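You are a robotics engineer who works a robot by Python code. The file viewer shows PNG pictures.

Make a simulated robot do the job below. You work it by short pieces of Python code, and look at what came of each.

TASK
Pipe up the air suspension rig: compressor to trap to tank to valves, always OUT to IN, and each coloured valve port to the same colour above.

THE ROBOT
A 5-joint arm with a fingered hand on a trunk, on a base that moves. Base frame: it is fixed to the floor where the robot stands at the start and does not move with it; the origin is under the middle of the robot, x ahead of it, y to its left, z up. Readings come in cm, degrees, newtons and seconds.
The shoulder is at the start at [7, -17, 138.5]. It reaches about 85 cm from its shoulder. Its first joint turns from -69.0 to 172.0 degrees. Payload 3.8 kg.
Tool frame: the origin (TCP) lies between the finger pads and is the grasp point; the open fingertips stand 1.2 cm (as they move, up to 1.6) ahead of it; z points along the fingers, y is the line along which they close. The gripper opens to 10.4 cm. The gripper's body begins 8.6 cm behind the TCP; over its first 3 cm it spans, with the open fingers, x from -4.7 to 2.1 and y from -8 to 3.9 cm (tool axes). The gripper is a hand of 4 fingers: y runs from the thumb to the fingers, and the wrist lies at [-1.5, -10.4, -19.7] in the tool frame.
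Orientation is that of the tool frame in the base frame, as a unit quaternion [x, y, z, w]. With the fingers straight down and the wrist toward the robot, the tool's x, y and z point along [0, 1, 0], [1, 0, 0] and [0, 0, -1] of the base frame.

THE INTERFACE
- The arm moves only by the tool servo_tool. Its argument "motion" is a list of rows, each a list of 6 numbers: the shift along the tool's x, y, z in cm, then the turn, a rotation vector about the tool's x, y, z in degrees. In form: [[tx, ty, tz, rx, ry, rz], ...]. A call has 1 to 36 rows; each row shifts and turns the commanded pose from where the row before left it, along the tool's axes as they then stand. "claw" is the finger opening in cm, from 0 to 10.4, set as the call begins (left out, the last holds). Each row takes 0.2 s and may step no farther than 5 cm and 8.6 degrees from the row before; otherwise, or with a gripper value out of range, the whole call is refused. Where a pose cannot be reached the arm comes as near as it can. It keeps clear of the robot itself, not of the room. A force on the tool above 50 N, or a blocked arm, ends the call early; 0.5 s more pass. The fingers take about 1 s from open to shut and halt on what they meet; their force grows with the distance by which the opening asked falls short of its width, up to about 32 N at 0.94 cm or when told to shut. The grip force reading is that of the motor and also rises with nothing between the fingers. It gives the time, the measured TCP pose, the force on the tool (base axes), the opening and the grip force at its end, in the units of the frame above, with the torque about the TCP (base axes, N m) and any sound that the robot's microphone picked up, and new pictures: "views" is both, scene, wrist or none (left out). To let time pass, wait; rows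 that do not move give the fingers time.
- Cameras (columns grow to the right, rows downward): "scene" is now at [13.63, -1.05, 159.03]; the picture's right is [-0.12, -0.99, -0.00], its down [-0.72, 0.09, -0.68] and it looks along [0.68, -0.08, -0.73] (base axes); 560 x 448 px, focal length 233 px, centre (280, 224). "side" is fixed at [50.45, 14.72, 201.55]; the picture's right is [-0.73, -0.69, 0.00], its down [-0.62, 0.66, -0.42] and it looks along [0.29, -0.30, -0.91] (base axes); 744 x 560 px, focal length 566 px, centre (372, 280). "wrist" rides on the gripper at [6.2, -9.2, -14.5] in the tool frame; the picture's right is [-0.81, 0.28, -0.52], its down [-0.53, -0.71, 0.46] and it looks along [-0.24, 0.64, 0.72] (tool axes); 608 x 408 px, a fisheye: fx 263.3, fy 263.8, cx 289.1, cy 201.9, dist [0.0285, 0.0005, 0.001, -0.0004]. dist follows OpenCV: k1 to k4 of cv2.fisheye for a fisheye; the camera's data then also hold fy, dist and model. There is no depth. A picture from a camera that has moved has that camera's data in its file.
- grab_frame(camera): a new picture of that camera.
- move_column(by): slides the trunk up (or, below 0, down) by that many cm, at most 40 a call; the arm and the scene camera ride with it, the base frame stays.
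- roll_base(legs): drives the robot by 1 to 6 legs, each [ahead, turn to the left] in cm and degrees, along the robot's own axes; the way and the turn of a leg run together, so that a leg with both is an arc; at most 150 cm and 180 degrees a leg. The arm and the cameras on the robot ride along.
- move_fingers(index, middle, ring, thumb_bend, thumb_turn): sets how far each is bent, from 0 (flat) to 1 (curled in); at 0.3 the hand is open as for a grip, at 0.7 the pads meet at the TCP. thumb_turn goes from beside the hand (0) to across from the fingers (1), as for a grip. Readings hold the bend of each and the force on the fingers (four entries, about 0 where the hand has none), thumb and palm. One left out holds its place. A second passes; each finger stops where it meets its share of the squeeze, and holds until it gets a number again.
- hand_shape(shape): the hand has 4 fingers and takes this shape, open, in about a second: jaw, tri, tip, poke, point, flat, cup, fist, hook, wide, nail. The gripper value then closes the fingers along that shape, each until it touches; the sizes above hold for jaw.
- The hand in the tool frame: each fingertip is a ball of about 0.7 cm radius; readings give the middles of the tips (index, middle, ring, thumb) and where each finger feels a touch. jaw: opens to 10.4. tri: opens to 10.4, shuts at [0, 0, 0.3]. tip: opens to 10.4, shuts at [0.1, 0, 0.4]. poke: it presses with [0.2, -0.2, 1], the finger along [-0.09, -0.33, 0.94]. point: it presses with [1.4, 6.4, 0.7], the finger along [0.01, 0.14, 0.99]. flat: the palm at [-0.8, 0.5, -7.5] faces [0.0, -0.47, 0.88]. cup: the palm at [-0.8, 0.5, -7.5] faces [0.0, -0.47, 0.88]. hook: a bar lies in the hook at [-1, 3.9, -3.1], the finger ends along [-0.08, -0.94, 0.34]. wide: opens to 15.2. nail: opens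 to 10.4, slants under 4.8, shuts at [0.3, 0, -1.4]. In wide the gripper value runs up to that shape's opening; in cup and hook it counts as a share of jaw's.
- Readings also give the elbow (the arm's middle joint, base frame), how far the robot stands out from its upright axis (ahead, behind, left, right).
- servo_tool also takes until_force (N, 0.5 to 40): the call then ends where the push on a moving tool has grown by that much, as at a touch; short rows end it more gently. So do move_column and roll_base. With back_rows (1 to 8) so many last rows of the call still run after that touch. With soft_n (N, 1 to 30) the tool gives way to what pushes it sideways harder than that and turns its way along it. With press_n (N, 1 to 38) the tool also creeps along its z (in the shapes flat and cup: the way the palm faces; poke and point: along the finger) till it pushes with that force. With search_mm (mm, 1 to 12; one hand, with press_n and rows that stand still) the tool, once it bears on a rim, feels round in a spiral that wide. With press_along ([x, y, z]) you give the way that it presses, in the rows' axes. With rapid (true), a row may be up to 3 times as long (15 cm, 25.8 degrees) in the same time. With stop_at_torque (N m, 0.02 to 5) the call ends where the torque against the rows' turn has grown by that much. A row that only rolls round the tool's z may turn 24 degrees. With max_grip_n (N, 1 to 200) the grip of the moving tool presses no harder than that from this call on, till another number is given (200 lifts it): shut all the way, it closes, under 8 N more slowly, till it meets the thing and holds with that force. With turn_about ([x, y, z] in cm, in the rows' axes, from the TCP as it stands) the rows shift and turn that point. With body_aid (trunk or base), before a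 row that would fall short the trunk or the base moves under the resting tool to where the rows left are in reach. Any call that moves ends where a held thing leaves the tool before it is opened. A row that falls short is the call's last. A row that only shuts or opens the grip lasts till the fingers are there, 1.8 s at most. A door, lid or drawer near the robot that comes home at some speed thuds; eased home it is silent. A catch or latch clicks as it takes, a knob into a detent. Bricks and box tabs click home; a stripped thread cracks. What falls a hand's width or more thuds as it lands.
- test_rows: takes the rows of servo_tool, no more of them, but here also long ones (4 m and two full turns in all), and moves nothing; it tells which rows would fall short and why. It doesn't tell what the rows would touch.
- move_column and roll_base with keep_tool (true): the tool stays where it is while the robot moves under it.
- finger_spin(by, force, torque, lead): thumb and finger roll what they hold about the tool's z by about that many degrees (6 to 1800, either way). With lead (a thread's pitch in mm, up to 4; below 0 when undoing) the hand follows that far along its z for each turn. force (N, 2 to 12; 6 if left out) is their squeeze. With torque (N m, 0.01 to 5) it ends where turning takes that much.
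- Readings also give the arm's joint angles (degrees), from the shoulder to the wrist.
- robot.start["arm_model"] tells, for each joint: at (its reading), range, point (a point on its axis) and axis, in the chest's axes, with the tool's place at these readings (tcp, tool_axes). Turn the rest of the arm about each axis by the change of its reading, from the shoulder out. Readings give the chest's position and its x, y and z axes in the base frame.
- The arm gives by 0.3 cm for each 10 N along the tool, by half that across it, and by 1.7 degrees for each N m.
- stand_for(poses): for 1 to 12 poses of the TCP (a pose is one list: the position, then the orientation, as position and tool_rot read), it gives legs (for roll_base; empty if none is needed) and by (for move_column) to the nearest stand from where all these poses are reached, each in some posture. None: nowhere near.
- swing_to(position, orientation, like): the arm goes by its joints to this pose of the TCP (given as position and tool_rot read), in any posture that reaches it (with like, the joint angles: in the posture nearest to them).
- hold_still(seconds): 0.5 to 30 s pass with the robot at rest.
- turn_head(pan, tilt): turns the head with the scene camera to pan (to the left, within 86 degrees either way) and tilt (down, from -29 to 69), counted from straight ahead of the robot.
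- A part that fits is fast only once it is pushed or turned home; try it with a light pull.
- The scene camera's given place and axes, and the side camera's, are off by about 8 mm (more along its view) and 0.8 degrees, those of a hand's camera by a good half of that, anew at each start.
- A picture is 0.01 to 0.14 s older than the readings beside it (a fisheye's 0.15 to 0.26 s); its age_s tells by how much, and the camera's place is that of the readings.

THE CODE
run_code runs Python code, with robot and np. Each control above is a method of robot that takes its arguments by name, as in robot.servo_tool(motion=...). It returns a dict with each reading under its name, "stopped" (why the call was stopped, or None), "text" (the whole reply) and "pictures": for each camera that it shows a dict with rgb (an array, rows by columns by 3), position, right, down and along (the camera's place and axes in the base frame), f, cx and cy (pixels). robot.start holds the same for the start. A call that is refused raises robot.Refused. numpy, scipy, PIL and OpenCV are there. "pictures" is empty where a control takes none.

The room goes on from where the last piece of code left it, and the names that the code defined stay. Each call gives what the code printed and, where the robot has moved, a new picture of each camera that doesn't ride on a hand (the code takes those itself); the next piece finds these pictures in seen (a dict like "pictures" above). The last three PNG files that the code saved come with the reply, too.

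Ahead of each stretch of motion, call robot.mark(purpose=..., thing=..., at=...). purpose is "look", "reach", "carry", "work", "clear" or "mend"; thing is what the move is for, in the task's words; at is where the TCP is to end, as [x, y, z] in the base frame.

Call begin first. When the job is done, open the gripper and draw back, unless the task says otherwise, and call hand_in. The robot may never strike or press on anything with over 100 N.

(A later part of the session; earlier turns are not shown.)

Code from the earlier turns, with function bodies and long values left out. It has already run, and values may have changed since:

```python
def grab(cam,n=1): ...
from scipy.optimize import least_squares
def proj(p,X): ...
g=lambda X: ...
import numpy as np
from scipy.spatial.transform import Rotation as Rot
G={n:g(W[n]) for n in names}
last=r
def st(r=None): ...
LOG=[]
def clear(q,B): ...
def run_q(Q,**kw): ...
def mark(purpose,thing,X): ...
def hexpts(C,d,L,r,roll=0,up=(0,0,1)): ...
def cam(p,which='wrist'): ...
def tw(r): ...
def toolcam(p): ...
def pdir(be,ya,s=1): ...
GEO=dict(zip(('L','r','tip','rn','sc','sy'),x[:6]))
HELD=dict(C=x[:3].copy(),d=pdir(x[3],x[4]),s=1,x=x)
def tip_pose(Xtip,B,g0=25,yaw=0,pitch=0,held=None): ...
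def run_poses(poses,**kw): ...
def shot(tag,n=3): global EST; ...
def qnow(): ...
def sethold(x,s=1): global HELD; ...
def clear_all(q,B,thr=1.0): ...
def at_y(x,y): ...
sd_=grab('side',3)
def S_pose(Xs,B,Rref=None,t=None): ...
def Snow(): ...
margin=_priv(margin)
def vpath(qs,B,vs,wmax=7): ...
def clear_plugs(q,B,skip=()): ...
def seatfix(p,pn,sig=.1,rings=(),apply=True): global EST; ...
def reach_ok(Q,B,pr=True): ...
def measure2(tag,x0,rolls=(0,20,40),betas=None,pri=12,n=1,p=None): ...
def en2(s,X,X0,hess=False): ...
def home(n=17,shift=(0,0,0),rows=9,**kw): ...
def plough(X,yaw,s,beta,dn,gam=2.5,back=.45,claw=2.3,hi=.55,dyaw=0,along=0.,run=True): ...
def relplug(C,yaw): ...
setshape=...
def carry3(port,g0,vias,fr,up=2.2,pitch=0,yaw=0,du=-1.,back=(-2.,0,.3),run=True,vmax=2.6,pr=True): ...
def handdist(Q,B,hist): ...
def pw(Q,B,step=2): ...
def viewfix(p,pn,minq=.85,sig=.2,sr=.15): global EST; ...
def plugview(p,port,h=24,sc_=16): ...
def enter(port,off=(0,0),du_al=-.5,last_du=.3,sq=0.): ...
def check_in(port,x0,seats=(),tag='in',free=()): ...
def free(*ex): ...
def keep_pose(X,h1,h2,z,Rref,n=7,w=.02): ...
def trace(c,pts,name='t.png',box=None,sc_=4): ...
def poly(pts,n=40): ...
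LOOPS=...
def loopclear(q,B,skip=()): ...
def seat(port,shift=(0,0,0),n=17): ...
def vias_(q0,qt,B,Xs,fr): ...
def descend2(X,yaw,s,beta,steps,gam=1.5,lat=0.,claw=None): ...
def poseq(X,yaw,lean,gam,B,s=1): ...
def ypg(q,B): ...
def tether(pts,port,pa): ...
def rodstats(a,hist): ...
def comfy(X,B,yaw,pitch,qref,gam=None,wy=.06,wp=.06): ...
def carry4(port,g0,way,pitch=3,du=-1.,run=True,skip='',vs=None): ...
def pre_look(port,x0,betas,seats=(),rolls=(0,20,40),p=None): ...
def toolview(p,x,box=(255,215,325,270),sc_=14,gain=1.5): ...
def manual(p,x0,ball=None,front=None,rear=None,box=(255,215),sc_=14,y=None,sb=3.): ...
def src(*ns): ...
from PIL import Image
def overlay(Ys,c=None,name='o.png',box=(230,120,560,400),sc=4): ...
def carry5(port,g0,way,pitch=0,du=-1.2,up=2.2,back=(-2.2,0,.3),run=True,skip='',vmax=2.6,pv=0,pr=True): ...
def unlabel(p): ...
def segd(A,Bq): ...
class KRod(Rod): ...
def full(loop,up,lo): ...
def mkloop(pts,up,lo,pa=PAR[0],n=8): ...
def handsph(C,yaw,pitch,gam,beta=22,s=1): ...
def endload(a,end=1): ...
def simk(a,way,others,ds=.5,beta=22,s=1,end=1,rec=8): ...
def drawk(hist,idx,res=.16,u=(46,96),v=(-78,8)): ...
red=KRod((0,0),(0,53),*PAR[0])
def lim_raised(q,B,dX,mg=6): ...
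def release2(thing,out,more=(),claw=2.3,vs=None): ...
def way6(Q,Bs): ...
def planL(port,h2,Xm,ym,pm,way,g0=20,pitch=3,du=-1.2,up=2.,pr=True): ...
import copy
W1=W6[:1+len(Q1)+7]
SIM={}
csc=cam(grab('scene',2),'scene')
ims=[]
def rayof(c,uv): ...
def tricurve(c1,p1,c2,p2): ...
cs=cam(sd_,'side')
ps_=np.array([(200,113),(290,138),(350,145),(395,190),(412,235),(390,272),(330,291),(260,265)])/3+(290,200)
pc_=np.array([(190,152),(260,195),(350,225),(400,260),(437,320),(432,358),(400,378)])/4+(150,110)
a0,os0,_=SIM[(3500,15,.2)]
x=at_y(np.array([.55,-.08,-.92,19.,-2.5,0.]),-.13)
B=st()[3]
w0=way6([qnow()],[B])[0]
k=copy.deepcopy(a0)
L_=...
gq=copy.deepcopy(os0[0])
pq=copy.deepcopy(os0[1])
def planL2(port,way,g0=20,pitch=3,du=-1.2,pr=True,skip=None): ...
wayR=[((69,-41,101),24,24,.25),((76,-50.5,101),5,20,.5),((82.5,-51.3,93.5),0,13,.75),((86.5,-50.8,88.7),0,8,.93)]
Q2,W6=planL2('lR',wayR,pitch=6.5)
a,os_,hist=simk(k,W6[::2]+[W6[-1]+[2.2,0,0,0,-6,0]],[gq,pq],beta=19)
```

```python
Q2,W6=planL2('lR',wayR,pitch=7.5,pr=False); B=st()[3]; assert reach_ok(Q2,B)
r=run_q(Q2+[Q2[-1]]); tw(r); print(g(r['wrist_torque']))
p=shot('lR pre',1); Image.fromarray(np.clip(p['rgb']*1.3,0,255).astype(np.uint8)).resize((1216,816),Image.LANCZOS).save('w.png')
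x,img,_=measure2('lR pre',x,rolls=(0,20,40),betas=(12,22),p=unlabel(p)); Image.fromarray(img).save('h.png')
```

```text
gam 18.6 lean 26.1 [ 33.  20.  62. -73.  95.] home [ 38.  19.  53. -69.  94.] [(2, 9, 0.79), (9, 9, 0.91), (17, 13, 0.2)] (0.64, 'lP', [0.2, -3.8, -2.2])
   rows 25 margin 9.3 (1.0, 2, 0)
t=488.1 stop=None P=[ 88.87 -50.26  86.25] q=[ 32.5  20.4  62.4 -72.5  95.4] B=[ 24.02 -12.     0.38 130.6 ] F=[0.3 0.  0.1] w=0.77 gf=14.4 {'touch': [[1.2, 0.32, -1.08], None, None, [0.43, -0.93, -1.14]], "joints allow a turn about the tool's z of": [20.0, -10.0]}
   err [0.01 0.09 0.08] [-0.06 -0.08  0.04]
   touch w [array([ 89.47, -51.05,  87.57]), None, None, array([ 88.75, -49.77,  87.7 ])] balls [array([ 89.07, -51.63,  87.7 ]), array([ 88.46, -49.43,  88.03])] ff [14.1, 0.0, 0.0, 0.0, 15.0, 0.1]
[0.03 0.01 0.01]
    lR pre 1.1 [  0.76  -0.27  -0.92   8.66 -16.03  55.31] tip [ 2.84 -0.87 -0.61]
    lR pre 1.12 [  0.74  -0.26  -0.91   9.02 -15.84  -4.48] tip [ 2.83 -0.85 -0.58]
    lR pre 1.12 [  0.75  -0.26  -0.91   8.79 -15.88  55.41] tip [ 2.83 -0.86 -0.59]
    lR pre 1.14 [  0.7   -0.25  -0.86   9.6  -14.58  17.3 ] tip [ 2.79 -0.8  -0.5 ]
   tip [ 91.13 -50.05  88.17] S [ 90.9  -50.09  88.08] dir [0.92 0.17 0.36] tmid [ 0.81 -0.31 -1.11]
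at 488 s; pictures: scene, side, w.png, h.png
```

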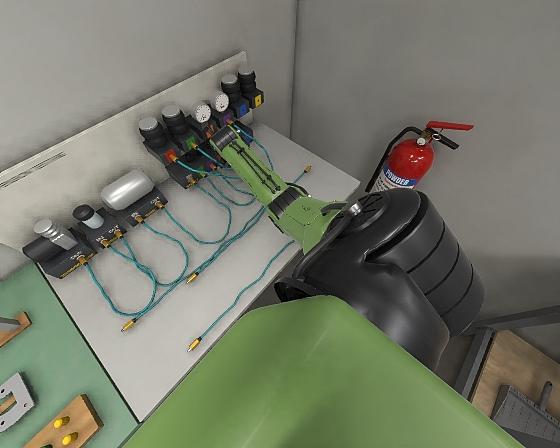

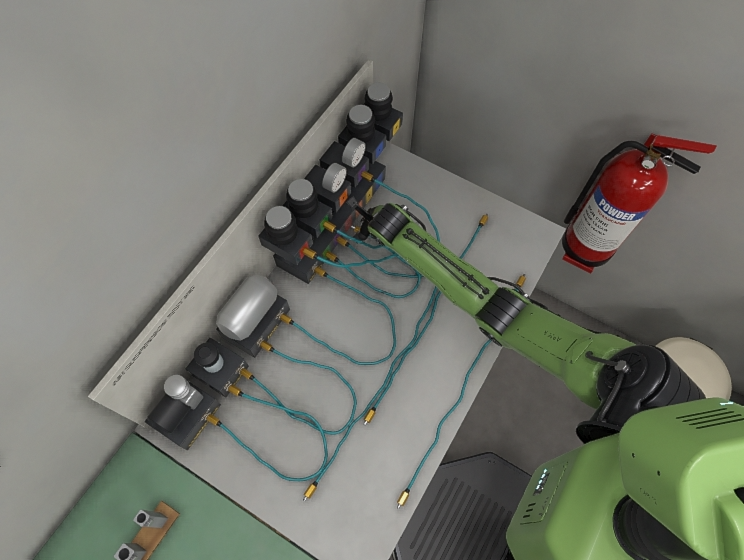

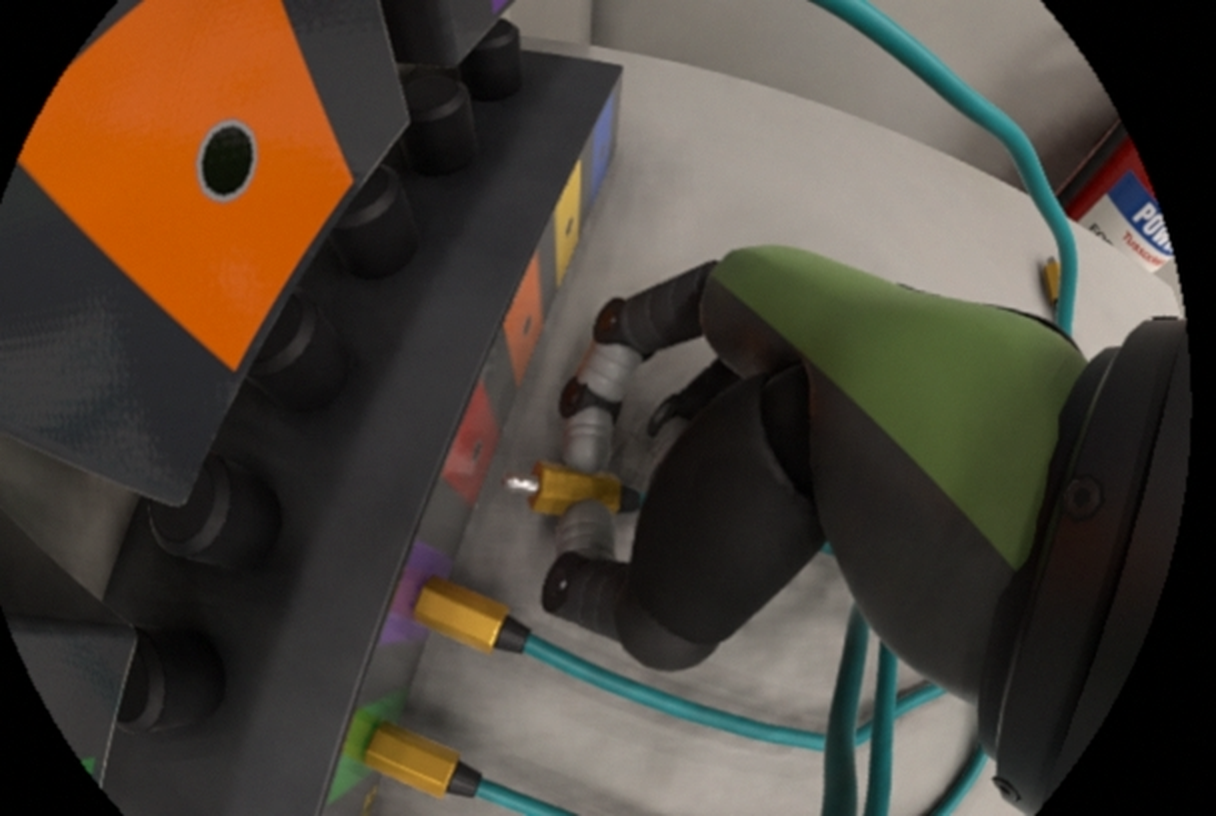

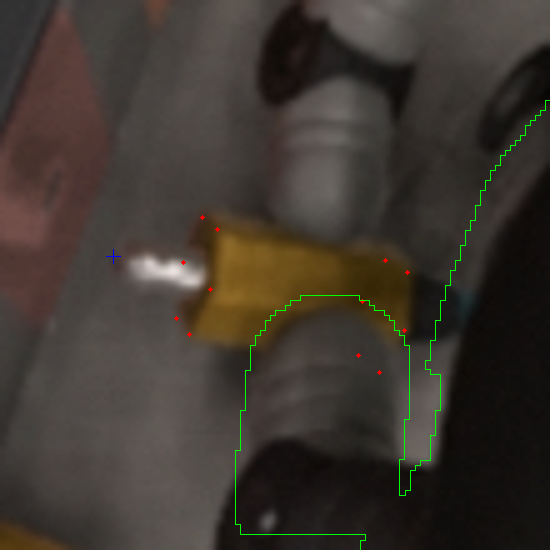

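```python
print(last['text'])
for rr in LOG[-5:]: print(rr['time_s'],rr['fingertips'][0],rr['fingertips'][3],rr['bend'],rr.get('touch'))
p=shot('lR pre',4); box=(245,215,335,275)
Image.fromarray(toolview(p,x,box,14,1.8)).save('t.png')
overlay([],box=(290,170,470,350),sc=6,c=cam(grab('side',4),'side'))
```

```text
time_s: 488.1
position: [97.27, -31.02, 86.25]
tool_rot: [0.96, 0.062, 0.206, -0.18]
force: [0.3, 0.1, 0.1]
wrist_torque: [0.03, 0.02, 0.01]
grip_width: 0.77
grasp_force: 14.4
shape: nail
bend: [0.75, 1.0, 1.0, 0.5, 1.0]
finger forces: [14.1, 0.0, 0.0, 0.0, 15.0, 0.1]
fingertips: [[0.98, 0.83, -1.54], [-0.9, -0.36, -5.91], [-2.46, -0.41, -6.62], [0.26, -1.36, -1.45]]
touch: [[1.2, 0.32, -1.08], -, -, [0.43, -0.93, -1.14]]
joint angles: [32.5, 20.4, 0.0, 62.4, 0.0, -72.5, 95.4]
elbow: [58.06, -29.25, 105.64]
joints allow a turn about the tool's z of: [20.0, -10.0]
trunk travel left (down, up): [-75.9, 18.1]
robot x, y, heading: [26.1, -6.98, 12.0]
stands out: [66.4, 27.2, 30.9, 45.3]
chest position: [25.97, -6.83, 130.6]
chest axes: [[0.9775, 0.211, 0.0002], [-0.211, 0.9775, 0.0002], [-0.0001, -0.0002, 1.0]]
head pan, tilt: [-48.1, 59.9]
474.9 [0.26, 1.72, -1.37] [0.22, -1.99, -1.5] [0.72, 0.93, 0.95, 0.5, 1.0] [[-0.27, 2.11, -0.92], [-1.0, 0.11, -2.4], None, None]
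477.9 [0.43, 1.06, -1.5] [0.32, -1.3, -1.55] [0.75, 1.0, 1.0, 0.5, 1.0] [[0.27, 0.62, -1.26], None, None, [0.41, -0.8, -1.25]]
480.1 [0.69, 1.0, -1.4] [0.12, -1.33, -1.51] [0.75, 1.0, 1.0, 0.5, 1.0] [[0.41, 0.56, -1.13], None, None, [0.38, -0.86, -1.0]]
482.6 [0.39, 0.87, -1.42] [0.12, -1.33, -1.51] [0.75, 1.0, 1.0, 0.5, 1.0] [[0.08, 0.48, -0.95], None, None, [0.13, -0.78, -1.21]]
488.1 [0.98, 0.83, -1.54] [0.26, -1.36, -1.45] [0.75, 1.0, 1.0, 0.5, 1.0] [[1.2, 0.32, -1.08], None, None, [0.43, -0.93, -1.14]]
at 488 s; pictures: t.png, o.png
```

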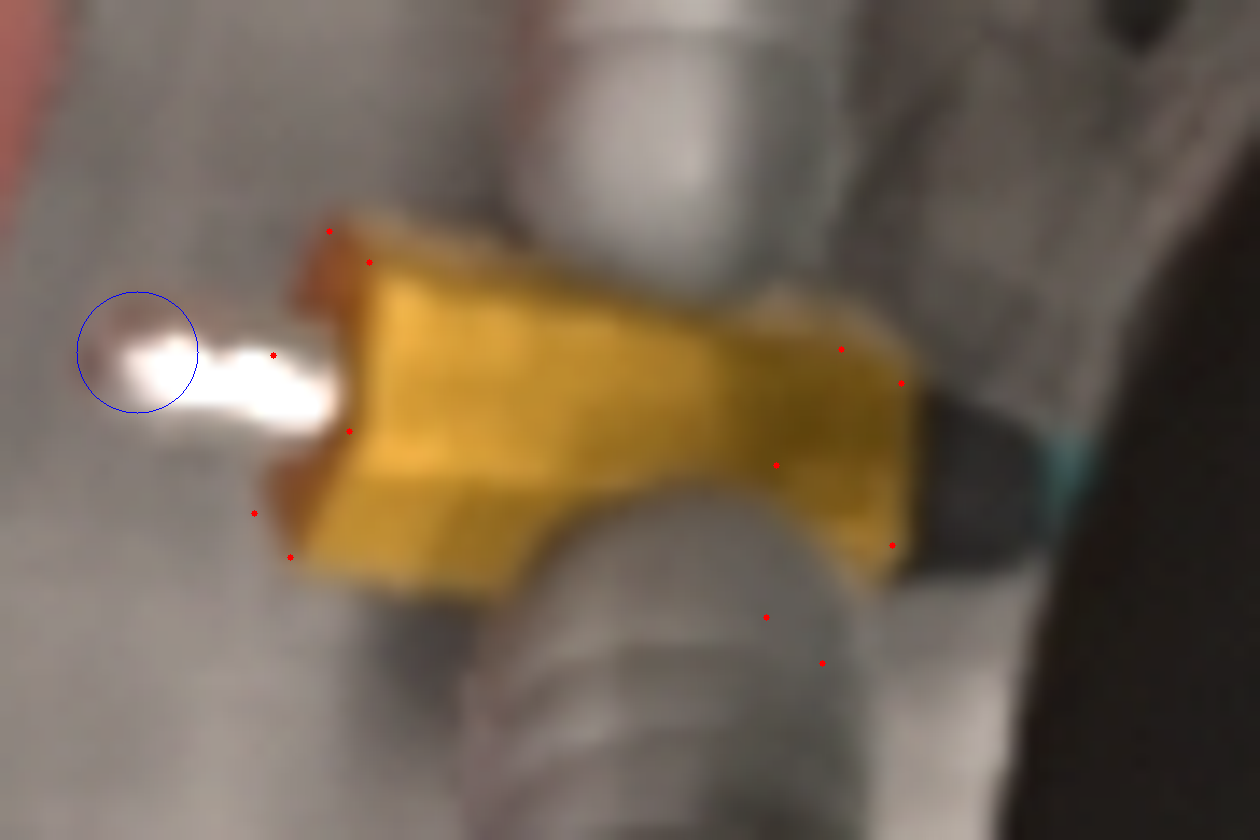

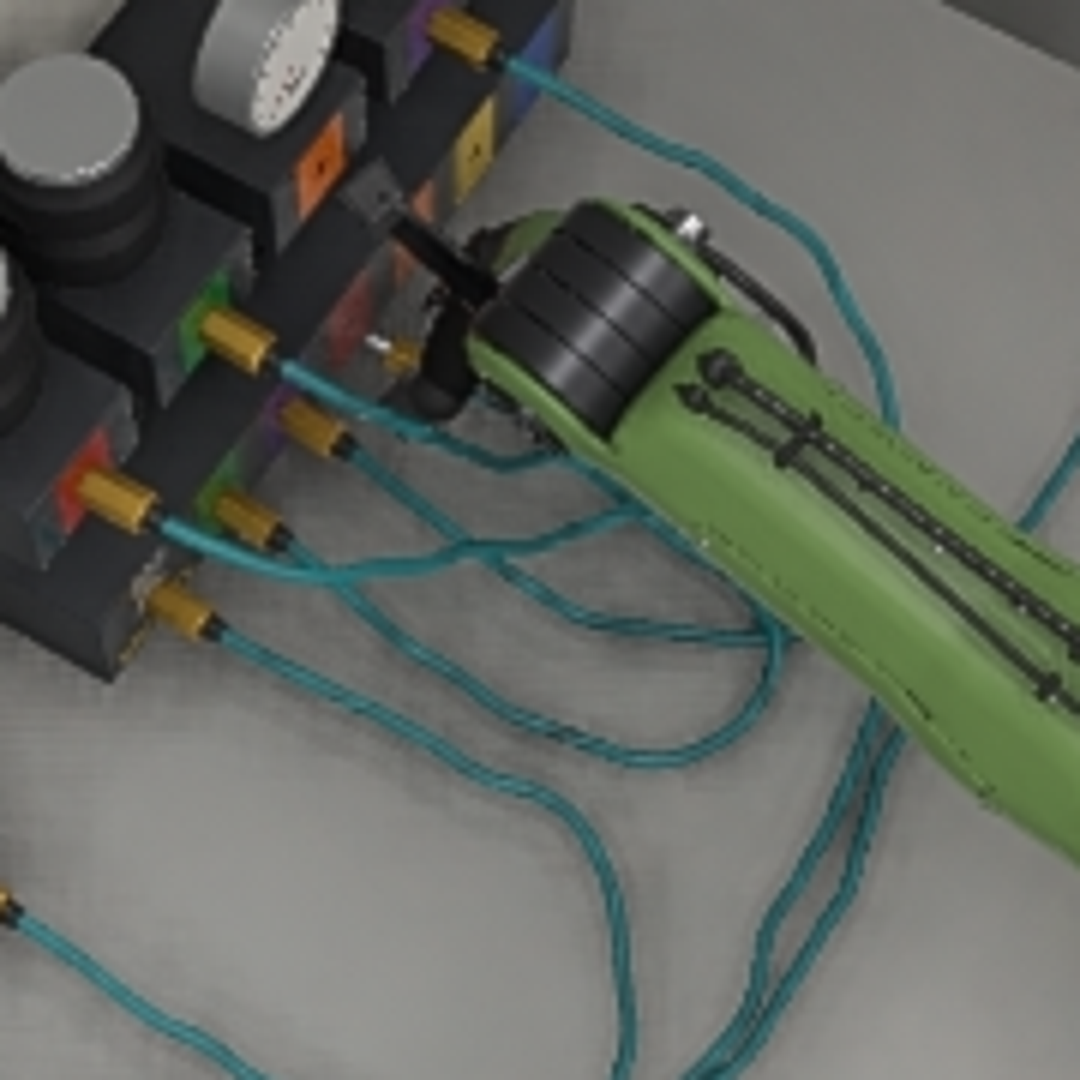

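```python
def cornerfit(p,x0,pts,ball,box,sc_,y,sy=.05):
    c=toolcam(p); s=HELD['s']; uv=np.array(pts,float)/sc_+box[:2]; best=None
    def res(z):
        d=pdir(z[3],z[4],s); H_=proj(c,np.array(hexpts(z[:3],d,GEO['L'],GEO['r'],z[5],(0,0,-1)))); D=uv[:,None]-H_[None]; k=np.linalg.norm(D,axis=-1).argmin(1)
        r_=[(D[np.arange(len(uv)),k]/.6).ravel(),[(z[1]-y)/sy]]
        if ball is not None: r_.append((proj(c,z[:3]+d*(GEO['tip']-.25))-(np.array(ball)/sc_+box[:2]))/.6)
        return np.concatenate(r_)
    for ro in (0,15,30,45):
        so=least_squares(res,np.r_[x0[:5],ro])
        if best is None or so.cost<best.cost: best=so
    print('   cornerfit',best.x.round(2),'cost',round(best.cost,1),'sd',np.sqrt(np.diag(np.linalg.inv(best.jac.T@best.jac))).round(2)); return best.x
x=cornerfit(p,x,[(378,268),(362,478),(300,568),(262,490),(295,295),(335,215),(918,368),(900,580)],(140,355),box,14,-.3); sethold(x,1)
EST=p['est']; ims=seatfix(unlabel(p),['lP','lG'],apply=False); viewfix(p,['uO','lO','lY','lB','lR']); ims=seatfix(unlabel(p),['lP','lG'],apply=False)
print('S',Snow()-G['lR'],'C',EST[0]+EST[1]@HELD['C']-G['lR'],'dir',EST[1]@HELD['d'])
Image.fromarray(toolview(p,x,box,14,1.8)).save('t.png')
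sd_=grab('side',4); overlay([[Snow(),Snow()-EST[1]@HELD['d']*.75,G['lP']-[1.2,0,0],G['lR'],G['uO']]],box=(330,185,370,245),sc=16)
```

```text
cornerfit [  0.82  -0.32  -1.17   8.22 -19.   -18.05] cost 13.8 sd [0.03 0.04 0.07 1.44 0.92 1.49]
   seat lP [-0.17 -0.01 -0.03] roll -3 cost 1.74
   seat lG [-0.17 -0.06 -0.06] roll 24 cost 1.21
   seatfix [0.15 0.03 0.07]
   viewfix ['uO'] [ 0.11  0.09  0.09 -0.01  0.01  0.  ] sd [0.15 0.09 0.1 ] rms px 0.01
   seat lP [-0.05  0.08 -0.  ] roll 57 cost 1.72
   seat lG [-0.06  0.03  0.  ] roll 24 cost 1.22
   seatfix [ 0.05 -0.06  0.02]
S [-1.4   0.66  0.84] C [-3.14  0.24  0.1 ] dir [0.9  0.21 0.38]
at 488 s; pictures: t.png, o.png
```

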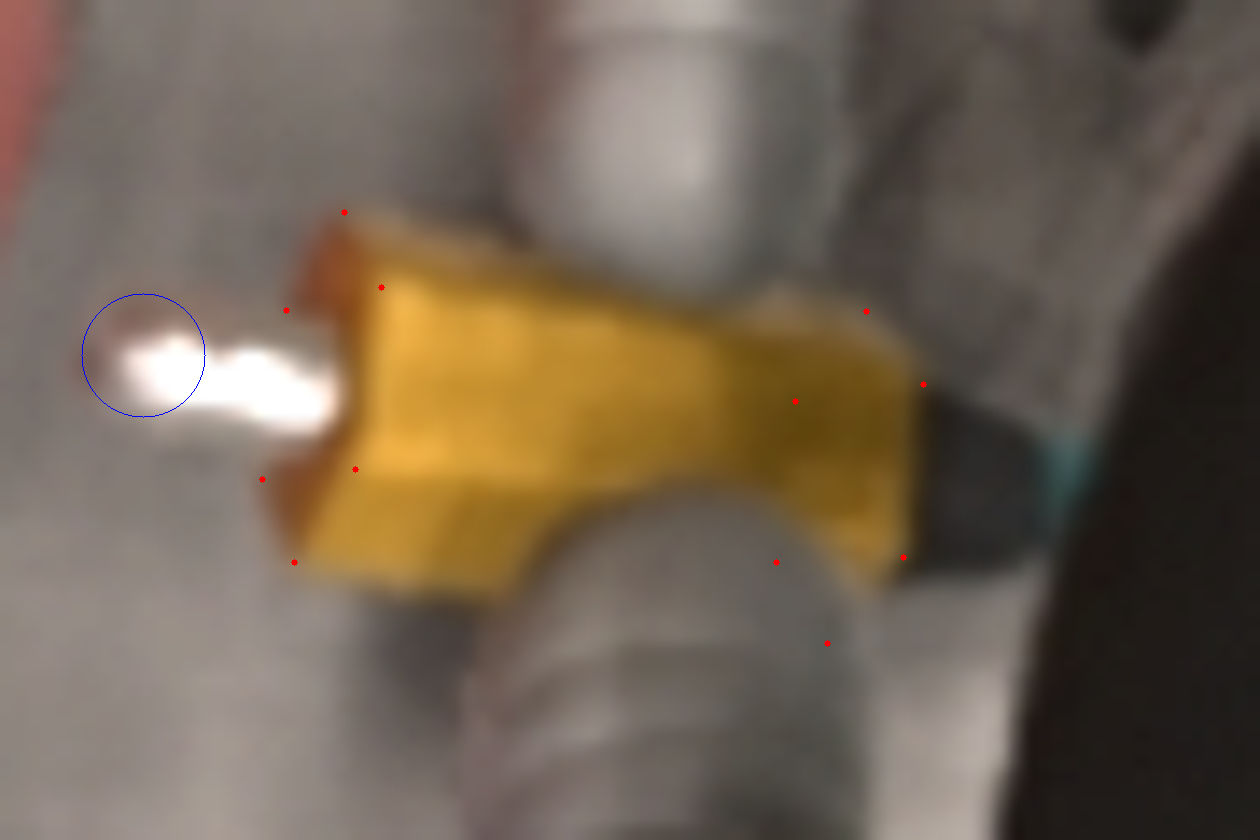

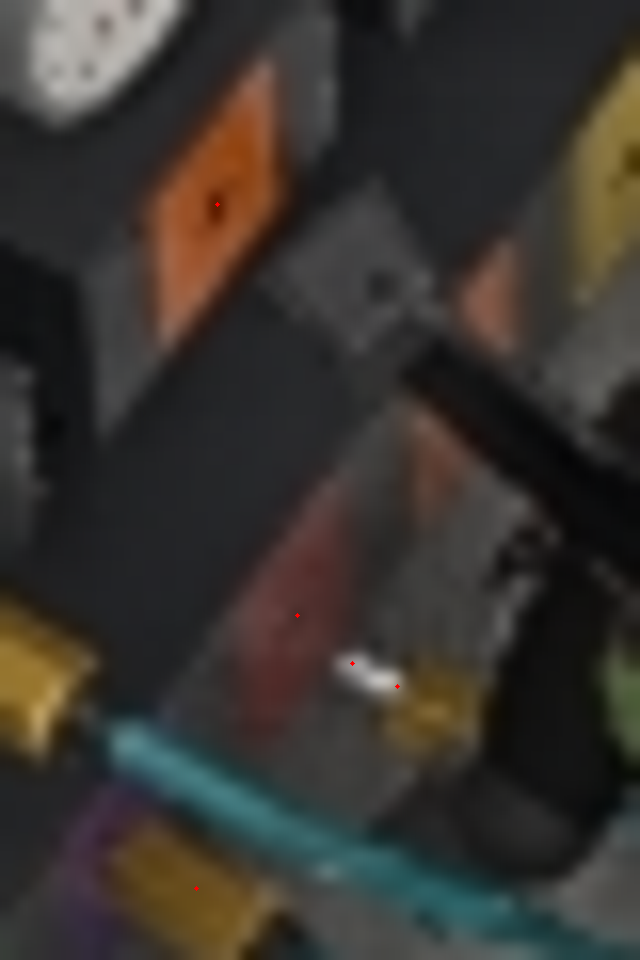

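```python
EST=(EST[0]+[.03,-.04,.01],EST[1])
def lineup(port,du=-.55,sq=.25,off=(0,0),n=4,run=True,**kw):
    B=st()[3]; Sa=Snow(); Ra=EST[1].copy(); T=G[port]+[du,off[0],off[1]]; d=Ra@HELD['d']; ax=np.cross(d,[1,0,0]); ax=ax/np.linalg.norm(ax)*np.arccos(d[0])*sq
    ws=[.25,.6,.88,1.][-n:]; ps=[S_pose(Sa+(T-Sa)*w,B,Rot.from_rotvec(ax*w).as_matrix()@Ra) for w in ws]; o=ps[-1]; oe=S_pose(G[port]+[.2,0,0],B,o['R'])
    print('   end',o['x'].round(1),'dir',o['R']@HELD['d'],'lean',round(np.degrees(np.arcsin(o['R'][0,2])),1),'gam',round(np.degrees(np.arcsin(-o['R'][2,1])),1),clear_all(o['q'],B,.9),clear_plugs(o['q'],B)[:2],'| entered',clear_all(oe['q'],B,.9),clear_plugs(oe['q'],B)[:2])
    if not run: return
    r=run_poses([(o['P'],o['R']) for o in ps]+[(o['P'],o['R'])],**kw); tw(r); return r
for sq in (0,.15,.3): lineup('lR',sq=sq,run=False)
```

```text
end [ 0.4 -0.   0. ] dir [0.9  0.21 0.38] lean 26.1 gam 19.1 [(2, 0, 0.22), (7, 0, 0.57)] (0.75, 'lP') | entered [(2, 0, 0.19), (7, 0, 0.54), (17, 13, 0.71)] (0.58, 'lP')
   end [ 2.1 -0.   0.1] dir [0.93 0.17 0.33] lean 23.5 gam 20.7 [(2, 0, 0.27), (7, 0, 0.85), (17, 13, 0.37)] (0.81, 'lP') | entered [(2, 0, 0.23), (7, 0, 0.82), (17, 13, -0.38)] (0.63, 'lP')
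   end [ 3.8 -0.1  0.1] dir [0.95 0.14 0.28] lean 20.9 gam 22.1 [(2, 0, 0.33), (17, 13, -0.73)] (0.88, 'lP') | entered [(2, 0, 0.29), (17, 13, -1.47)] (0.72, 'lP')
at 488 s; pictures: none, as the robot has not moved
```

```python
mark('work','plug into the red valve port',EST[0]+[2,-.2,-.1])
r=lineup('lR',sq=0.,du=-.6,off=(0,.05),max_grip_n=14)
p=shot('lR pre2',3); Image.fromarray(toolview(p,x,box,14,1.8)).save('t.png'); Image.fromarray(np.clip(p['rgb']*1.3,0,255).astype(np.uint8)).resize((1216,816),Image.LANCZOS).save('w.png')
viewfix(p,['uO']); ims=seatfix(unlabel(p),['lP','lG'],apply=False); print('S',Snow()-G['lR'])
sd_=grab('side',4); overlay([[Snow(),Snow()-EST[1]@HELD['d']*.75,G['lP']-[1.2,0,0],G['lR'],G['uO']]],box=(330,185,370,245),sc=16)
```

```text
end [ 0.4 -0.   0. ] dir [0.9  0.21 0.38] lean 26.1 gam 19.1 [(2, 0, 0.27), (7, 0, 0.62)] (0.78, 'lP') | entered [(2, 0, 0.19), (7, 0, 0.54), (17, 13, 0.71)] (0.58, 'lP')
t=489.8 stop=None P=[ 89.67 -51.05  85.38] q=[ 34.9  20.2  56.6 -69.   94.5] B=[ 24.05 -12.     0.38 130.6 ] F=[-0.6  0.   0.2] w=0.77 gf=6.2 {'touch': [[0.57, 0.53, -0.95], None, None, [0.58, -0.86, -0.94]], "joints allow a turn about the tool's z of": [20.0, -10.0]}
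   err [-0.07 -0.2  -0.09] [-0.08  0.08  0.2 ]
   touch w [array([ 89.77, -51.91,  86.25]), None, None, array([ 89.78, -50.6 ,  86.7 ])] balls [array([ 89.44, -52.32,  86.4 ]), array([ 89.48, -50.29,  87.25])] ff [4.8, 0.0, 0.0, 0.1, 5.1, 0.0]
   viewfix ['uO'] [ 0.08  0.13  0.01 -0.02  0.01  0.  ] sd [0.16 0.09 0.09] rms px 0.0
   seat lP [-0.06  0.11  0.01] roll -4 cost 1.85
   seat lG [-0.06  0.06  0.02] roll 22 cost 1.31
   seatfix [ 0.05 -0.09  0.01]
S [-0.57  0.11 -0.  ]
at 490 s; pictures: scene, side, t.png, w.png, o.png
```

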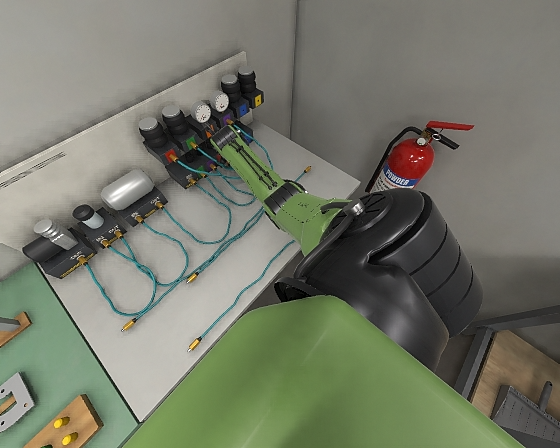

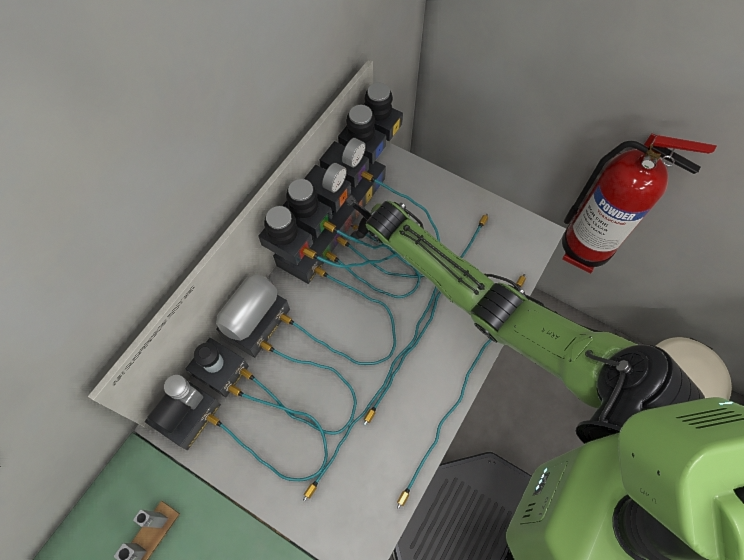

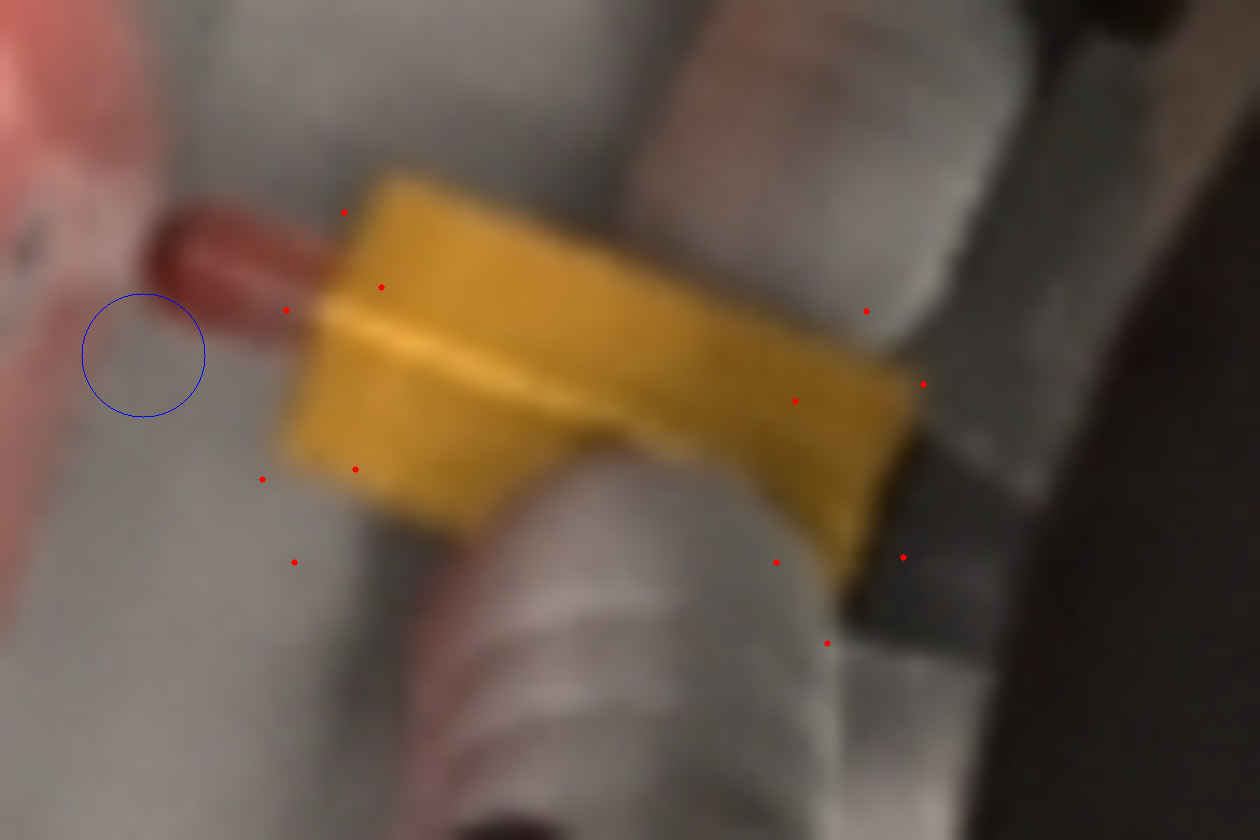

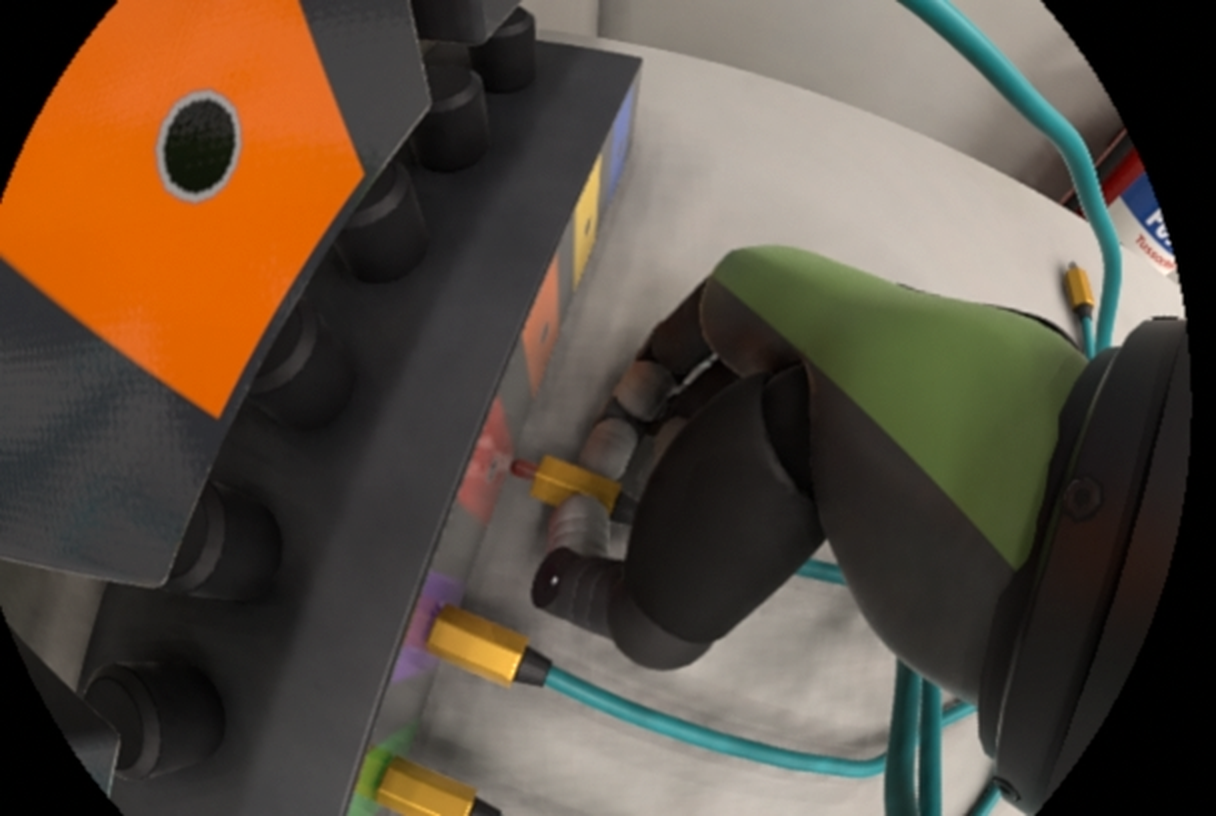

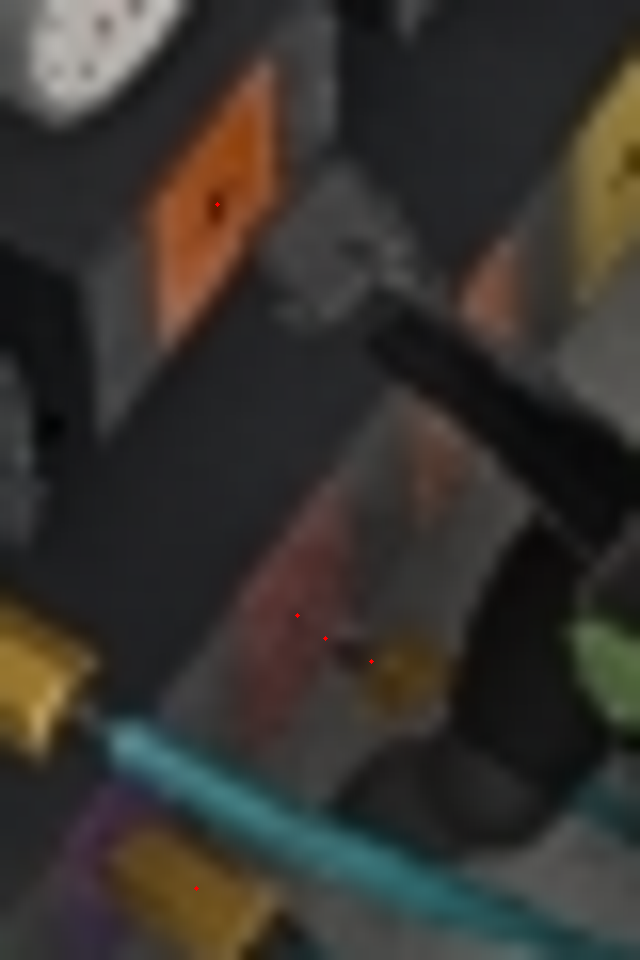

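```python
EST=(EST[0]+[.03,-.06,0],EST[1])
x1,img,_=measure2('lR pre2',[.7,-.15,-.9,24,0,0],rolls=(0,20,40),betas=(20,30),p=unlabel(p))
x=cornerfit(p,x1,[(392,170),(322,312),(280,455),(925,385),(840,605)],(208,268),box,14,-.17); sethold(x,1)
print('S',Snow()-G['lR'],'C',EST[0]+EST[1]@HELD['C']-G['lR'],'dir',EST[1]@HELD['d'])
Image.fromarray(np.hstack([toolview(p,x1,box,10,1.8),toolview(p,x,box,10,1.8)])).save('t.png')
overlay([[Snow(),Snow()-EST[1]@HELD['d']*.75,G['lP']-[1.2,0,0],G['lR'],G['uO']]],box=(330,205,370,245),sc=16)
```

```text
lR pre2 0.95 [ 0.68 -0.14 -1.   29.93  9.01 -3.04] tip [2.56 0.2  0.07]
    lR pre2 0.95 [ 0.69 -0.16 -1.03 30.5   9.5  -2.74] tip [2.55 0.2  0.07]
    lR pre2 0.95 [ 0.67 -0.1  -0.96 29.6   8.9  -3.05] tip [2.55 0.23 0.11]
    lR pre2 0.95 [ 0.67 -0.13 -0.98 30.41  9.4  -3.1 ] tip [2.54 0.23 0.11]
   tip [ 92.14 -51.34  86.35] S [ 91.89 -51.31  86.38] dir [ 0.99 -0.13 -0.11] tmid [ 0.57 -0.16 -0.94]
   cornerfit [ 0.64 -0.17 -0.87 26.94  6.45  8.5 ] cost 13.4 sd [0.03 0.04 0.07 1.83 1.34 2.6 ]
S [-0.39 -0.59 -1.21] C [-2.32 -0.4  -1.12] dir [ 0.99 -0.1  -0.05]
at 490 s; pictures: t.png, o.png
```

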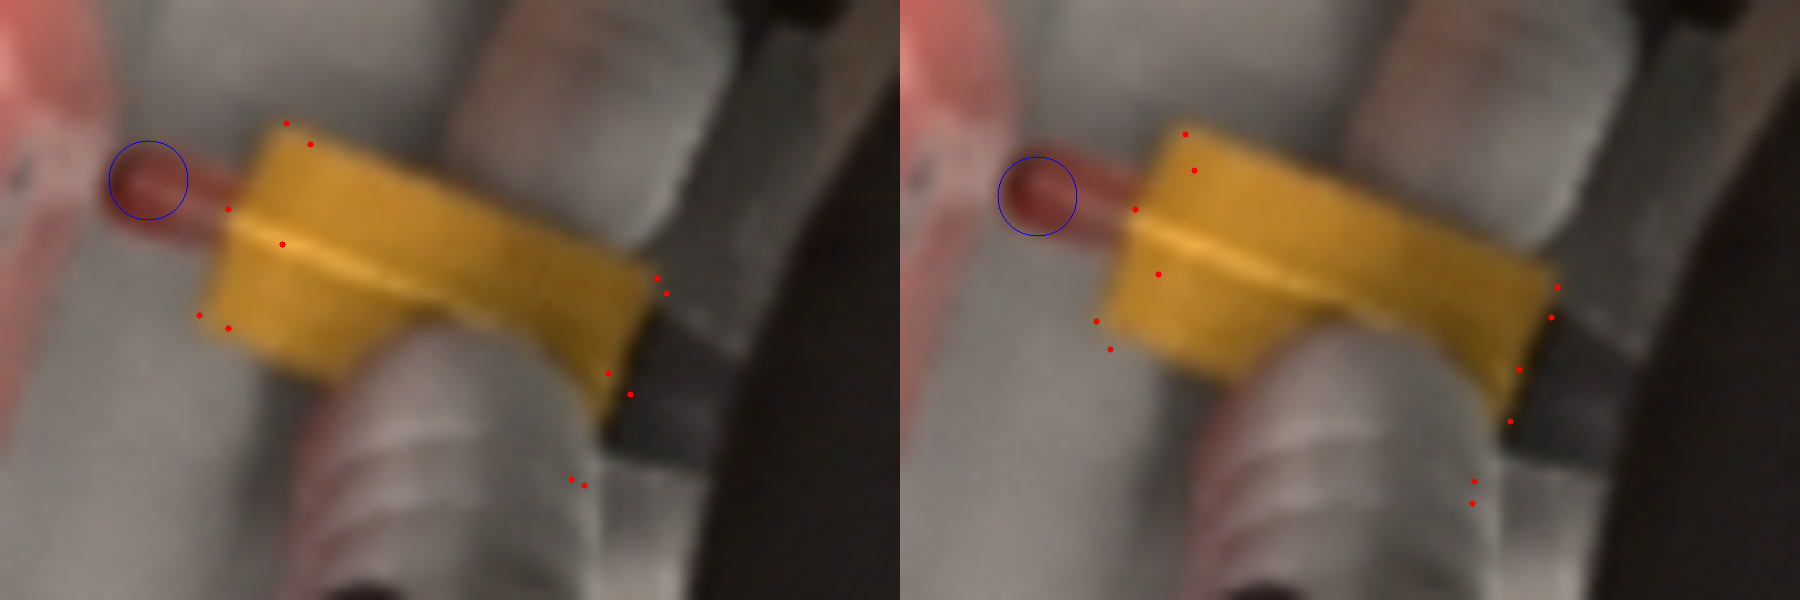

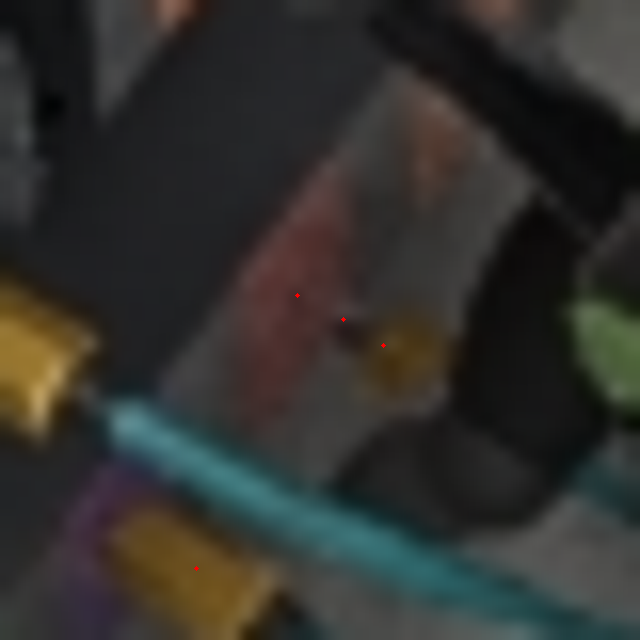

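```python
x=np.array([.68,-.16,-1.0,29.,8.,-3.]); sethold(x,1)
B=st()[3]; Sa=Snow(); T=G['lR']+[-.75,0,.05]; ps=[S_pose(Sa+(T-Sa)*w+[-.2*np.sin(np.pi*w),0,0],B) for w in (.2,.55,.87,1)]; print(clear_all(ps[-1]['q'],B,.9),clear_plugs(ps[-1]['q'],B))
r=run_poses([(o['P'],o['R']) for o in ps]+[(ps[-1]['P'],ps[-1]['R'])],max_grip_n=200); tw(r)
p=shot('lR pre3',3); viewfix(p,['uO']); ims=seatfix(unlabel(p),['lP','lG'],sig=.07)
x1,img,_=measure2('lR pre3',x,rolls=(0,20,40),betas=(18,28),p=unlabel(p))
print('S',Snow()-G['lR']); Image.fromarray(toolview(p,x1,box,14,1.8)).save('t.png')
sd_=grab('side',4); overlay([[Snow(),Snow()-EST[1]@HELD['d']*.75,G['lP']-[1.2,0,0],G['lR'],G['uO']]],box=(330,205,370,245),sc=16)
```

```text
[] (1.17, 'lP', [0.2, -3.8, -2.2])
t=491.2 stop=stopped in row 5: the held thing left the tool; the commanded pose is now the measured one P=[ 89.29 -50.37  86.4 ] q=[ 33.6  20.2  61.  -72.2  95. ] B=[ 24.06 -12.02   0.38 130.6 ] F=[ 0.3  0.3 -0.1] w=0.01 gf=17.9 {"joints allow a turn about the tool's z of": [20.0, -10.0], 'stopped in row 5': 'the held thing left the tool; the commanded pose is now the measured one'}
   err [-0.18 -0.24 -0.24] [-0.15  0.19  0.01]
   touch w [] balls [array([ 89.01, -51.31,  87.59]), array([ 88.82, -50.15,  88.01])] ff [0.0, 0.1, 0.0, 0.0, 0.0, 0.0]
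   viewfix ['uO'] [ 0.15  0.17  0.05 -0.02  0.02  0.  ] sd [0.14 0.1  0.12] rms px 0.01
   seat lP [-0.    0.02  0.  ] roll -3 cost 1.82
   seat lG [ 0.   -0.03 -0.01] roll 24 cost 1.37
   seatfix [-0.    0.    0.02]
    lR pre3 0.11 [  1.05  -0.08  -0.15 -40.09 -28.68  37.06] tip [ 2.52 -1.13 -1.38]
    lR pre3 0.12 [  0.65  -0.08   0.03 -26.99 -20.66  46.92] tip [ 2.47 -0.85 -0.9 ]
    lR pre3 0.12 [  0.13  -0.08  -0.55  80.    55.74 -23.09] tip [0.34 1.73 0.67]
    lR pre3 0.14 [ 0.1  -0.08 -0.31 76.25 35.13 12.87] tip [0.52 1.18 1.43]
   tip [ 91.11 -49.88  89.05] S [ 91.02 -49.93  88.82] dir [0.36 0.19 0.91] tmid None
S [-1.29  0.67  1.23]
at 491 s; pictures: scene, side, t.png, o.png
```

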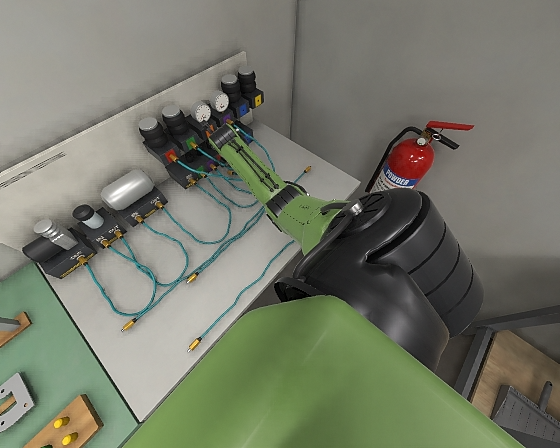

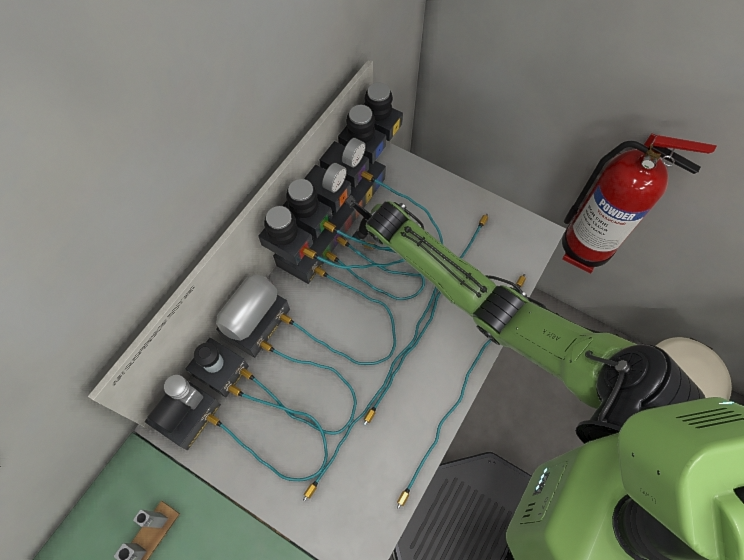

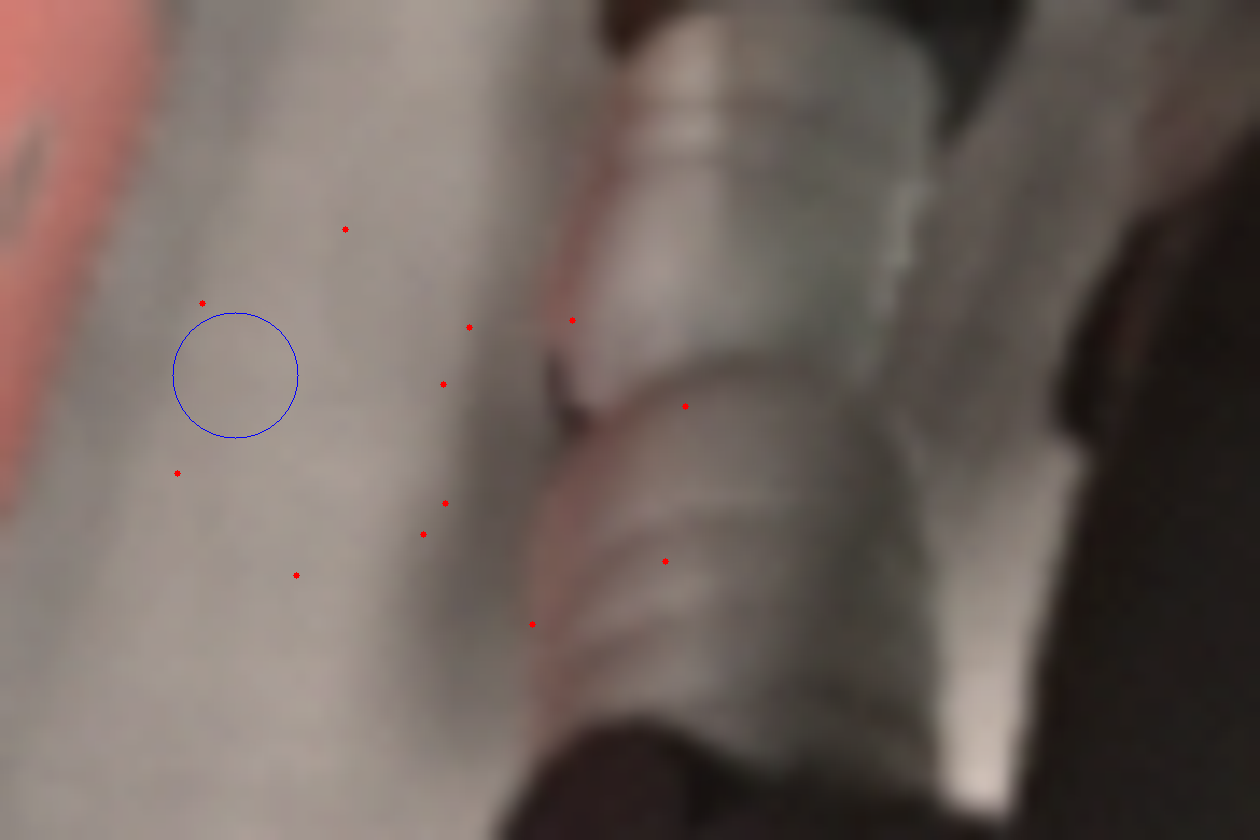

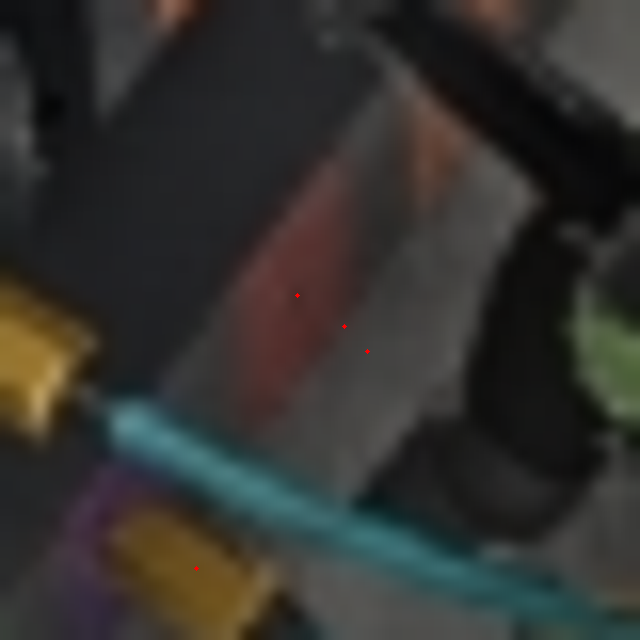

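```python
Image.fromarray(np.clip(p['rgb']*1.5,0,255).astype(np.uint8)).resize((1216,816),Image.LANCZOS).save('w.png')
overlay([],box=(290,160,500,350),sc=5,c=cam(sd_,'side'))
csc=cam(grab('scene',4),'scene'); overlay([],c=csc,box=(160,100,320,240),sc=7,name='t.png'); print(last['text'])
```

```text
time_s: 491.2
position: [97.71, -31.04, 86.4]
tool_rot: [0.96, 0.062, 0.203, -0.182]
force: [0.2, 0.3, -0.1]
wrist_torque: [0.02, -0.01, 0.01]
grip_width: 0.01
grasp_force: 17.9
shape: nail
bend: [0.76, 0.93, 0.95, 0.51, 1.0]
finger forces: [0.0, 0.1, 0.0, 0.0, 0.0, 0.0]
fingertips: [[0.37, 0.5, -1.41], [-0.91, -0.45, -4.76], [-2.5, -0.7, -5.49], [0.21, -0.73, -1.51]]
joint angles: [33.6, 20.2, 0.0, 61.0, 0.0, -72.2, 95.0]
elbow: [58.62, -29.38, 105.84]
joints allow a turn about the tool's z of: [20.0, -10.0]
trunk travel left (down, up): [-75.9, 18.1]
robot x, y, heading: [26.1, -6.98, 12.0]
stands out: [65.8, 27.2, 30.9, 45.3]
chest position: [26.01, -6.84, 130.6]
chest axes: [[0.9775, 0.211, -0.0001], [-0.211, 0.9775, 0.0003], [0.0002, -0.0003, 1.0]]
head pan, tilt: [-48.1, 59.9]
stopped in row 5: the held thing left the tool; the commanded pose is now the measured one
at 491 s; pictures: w.png, o.png, t.png
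```

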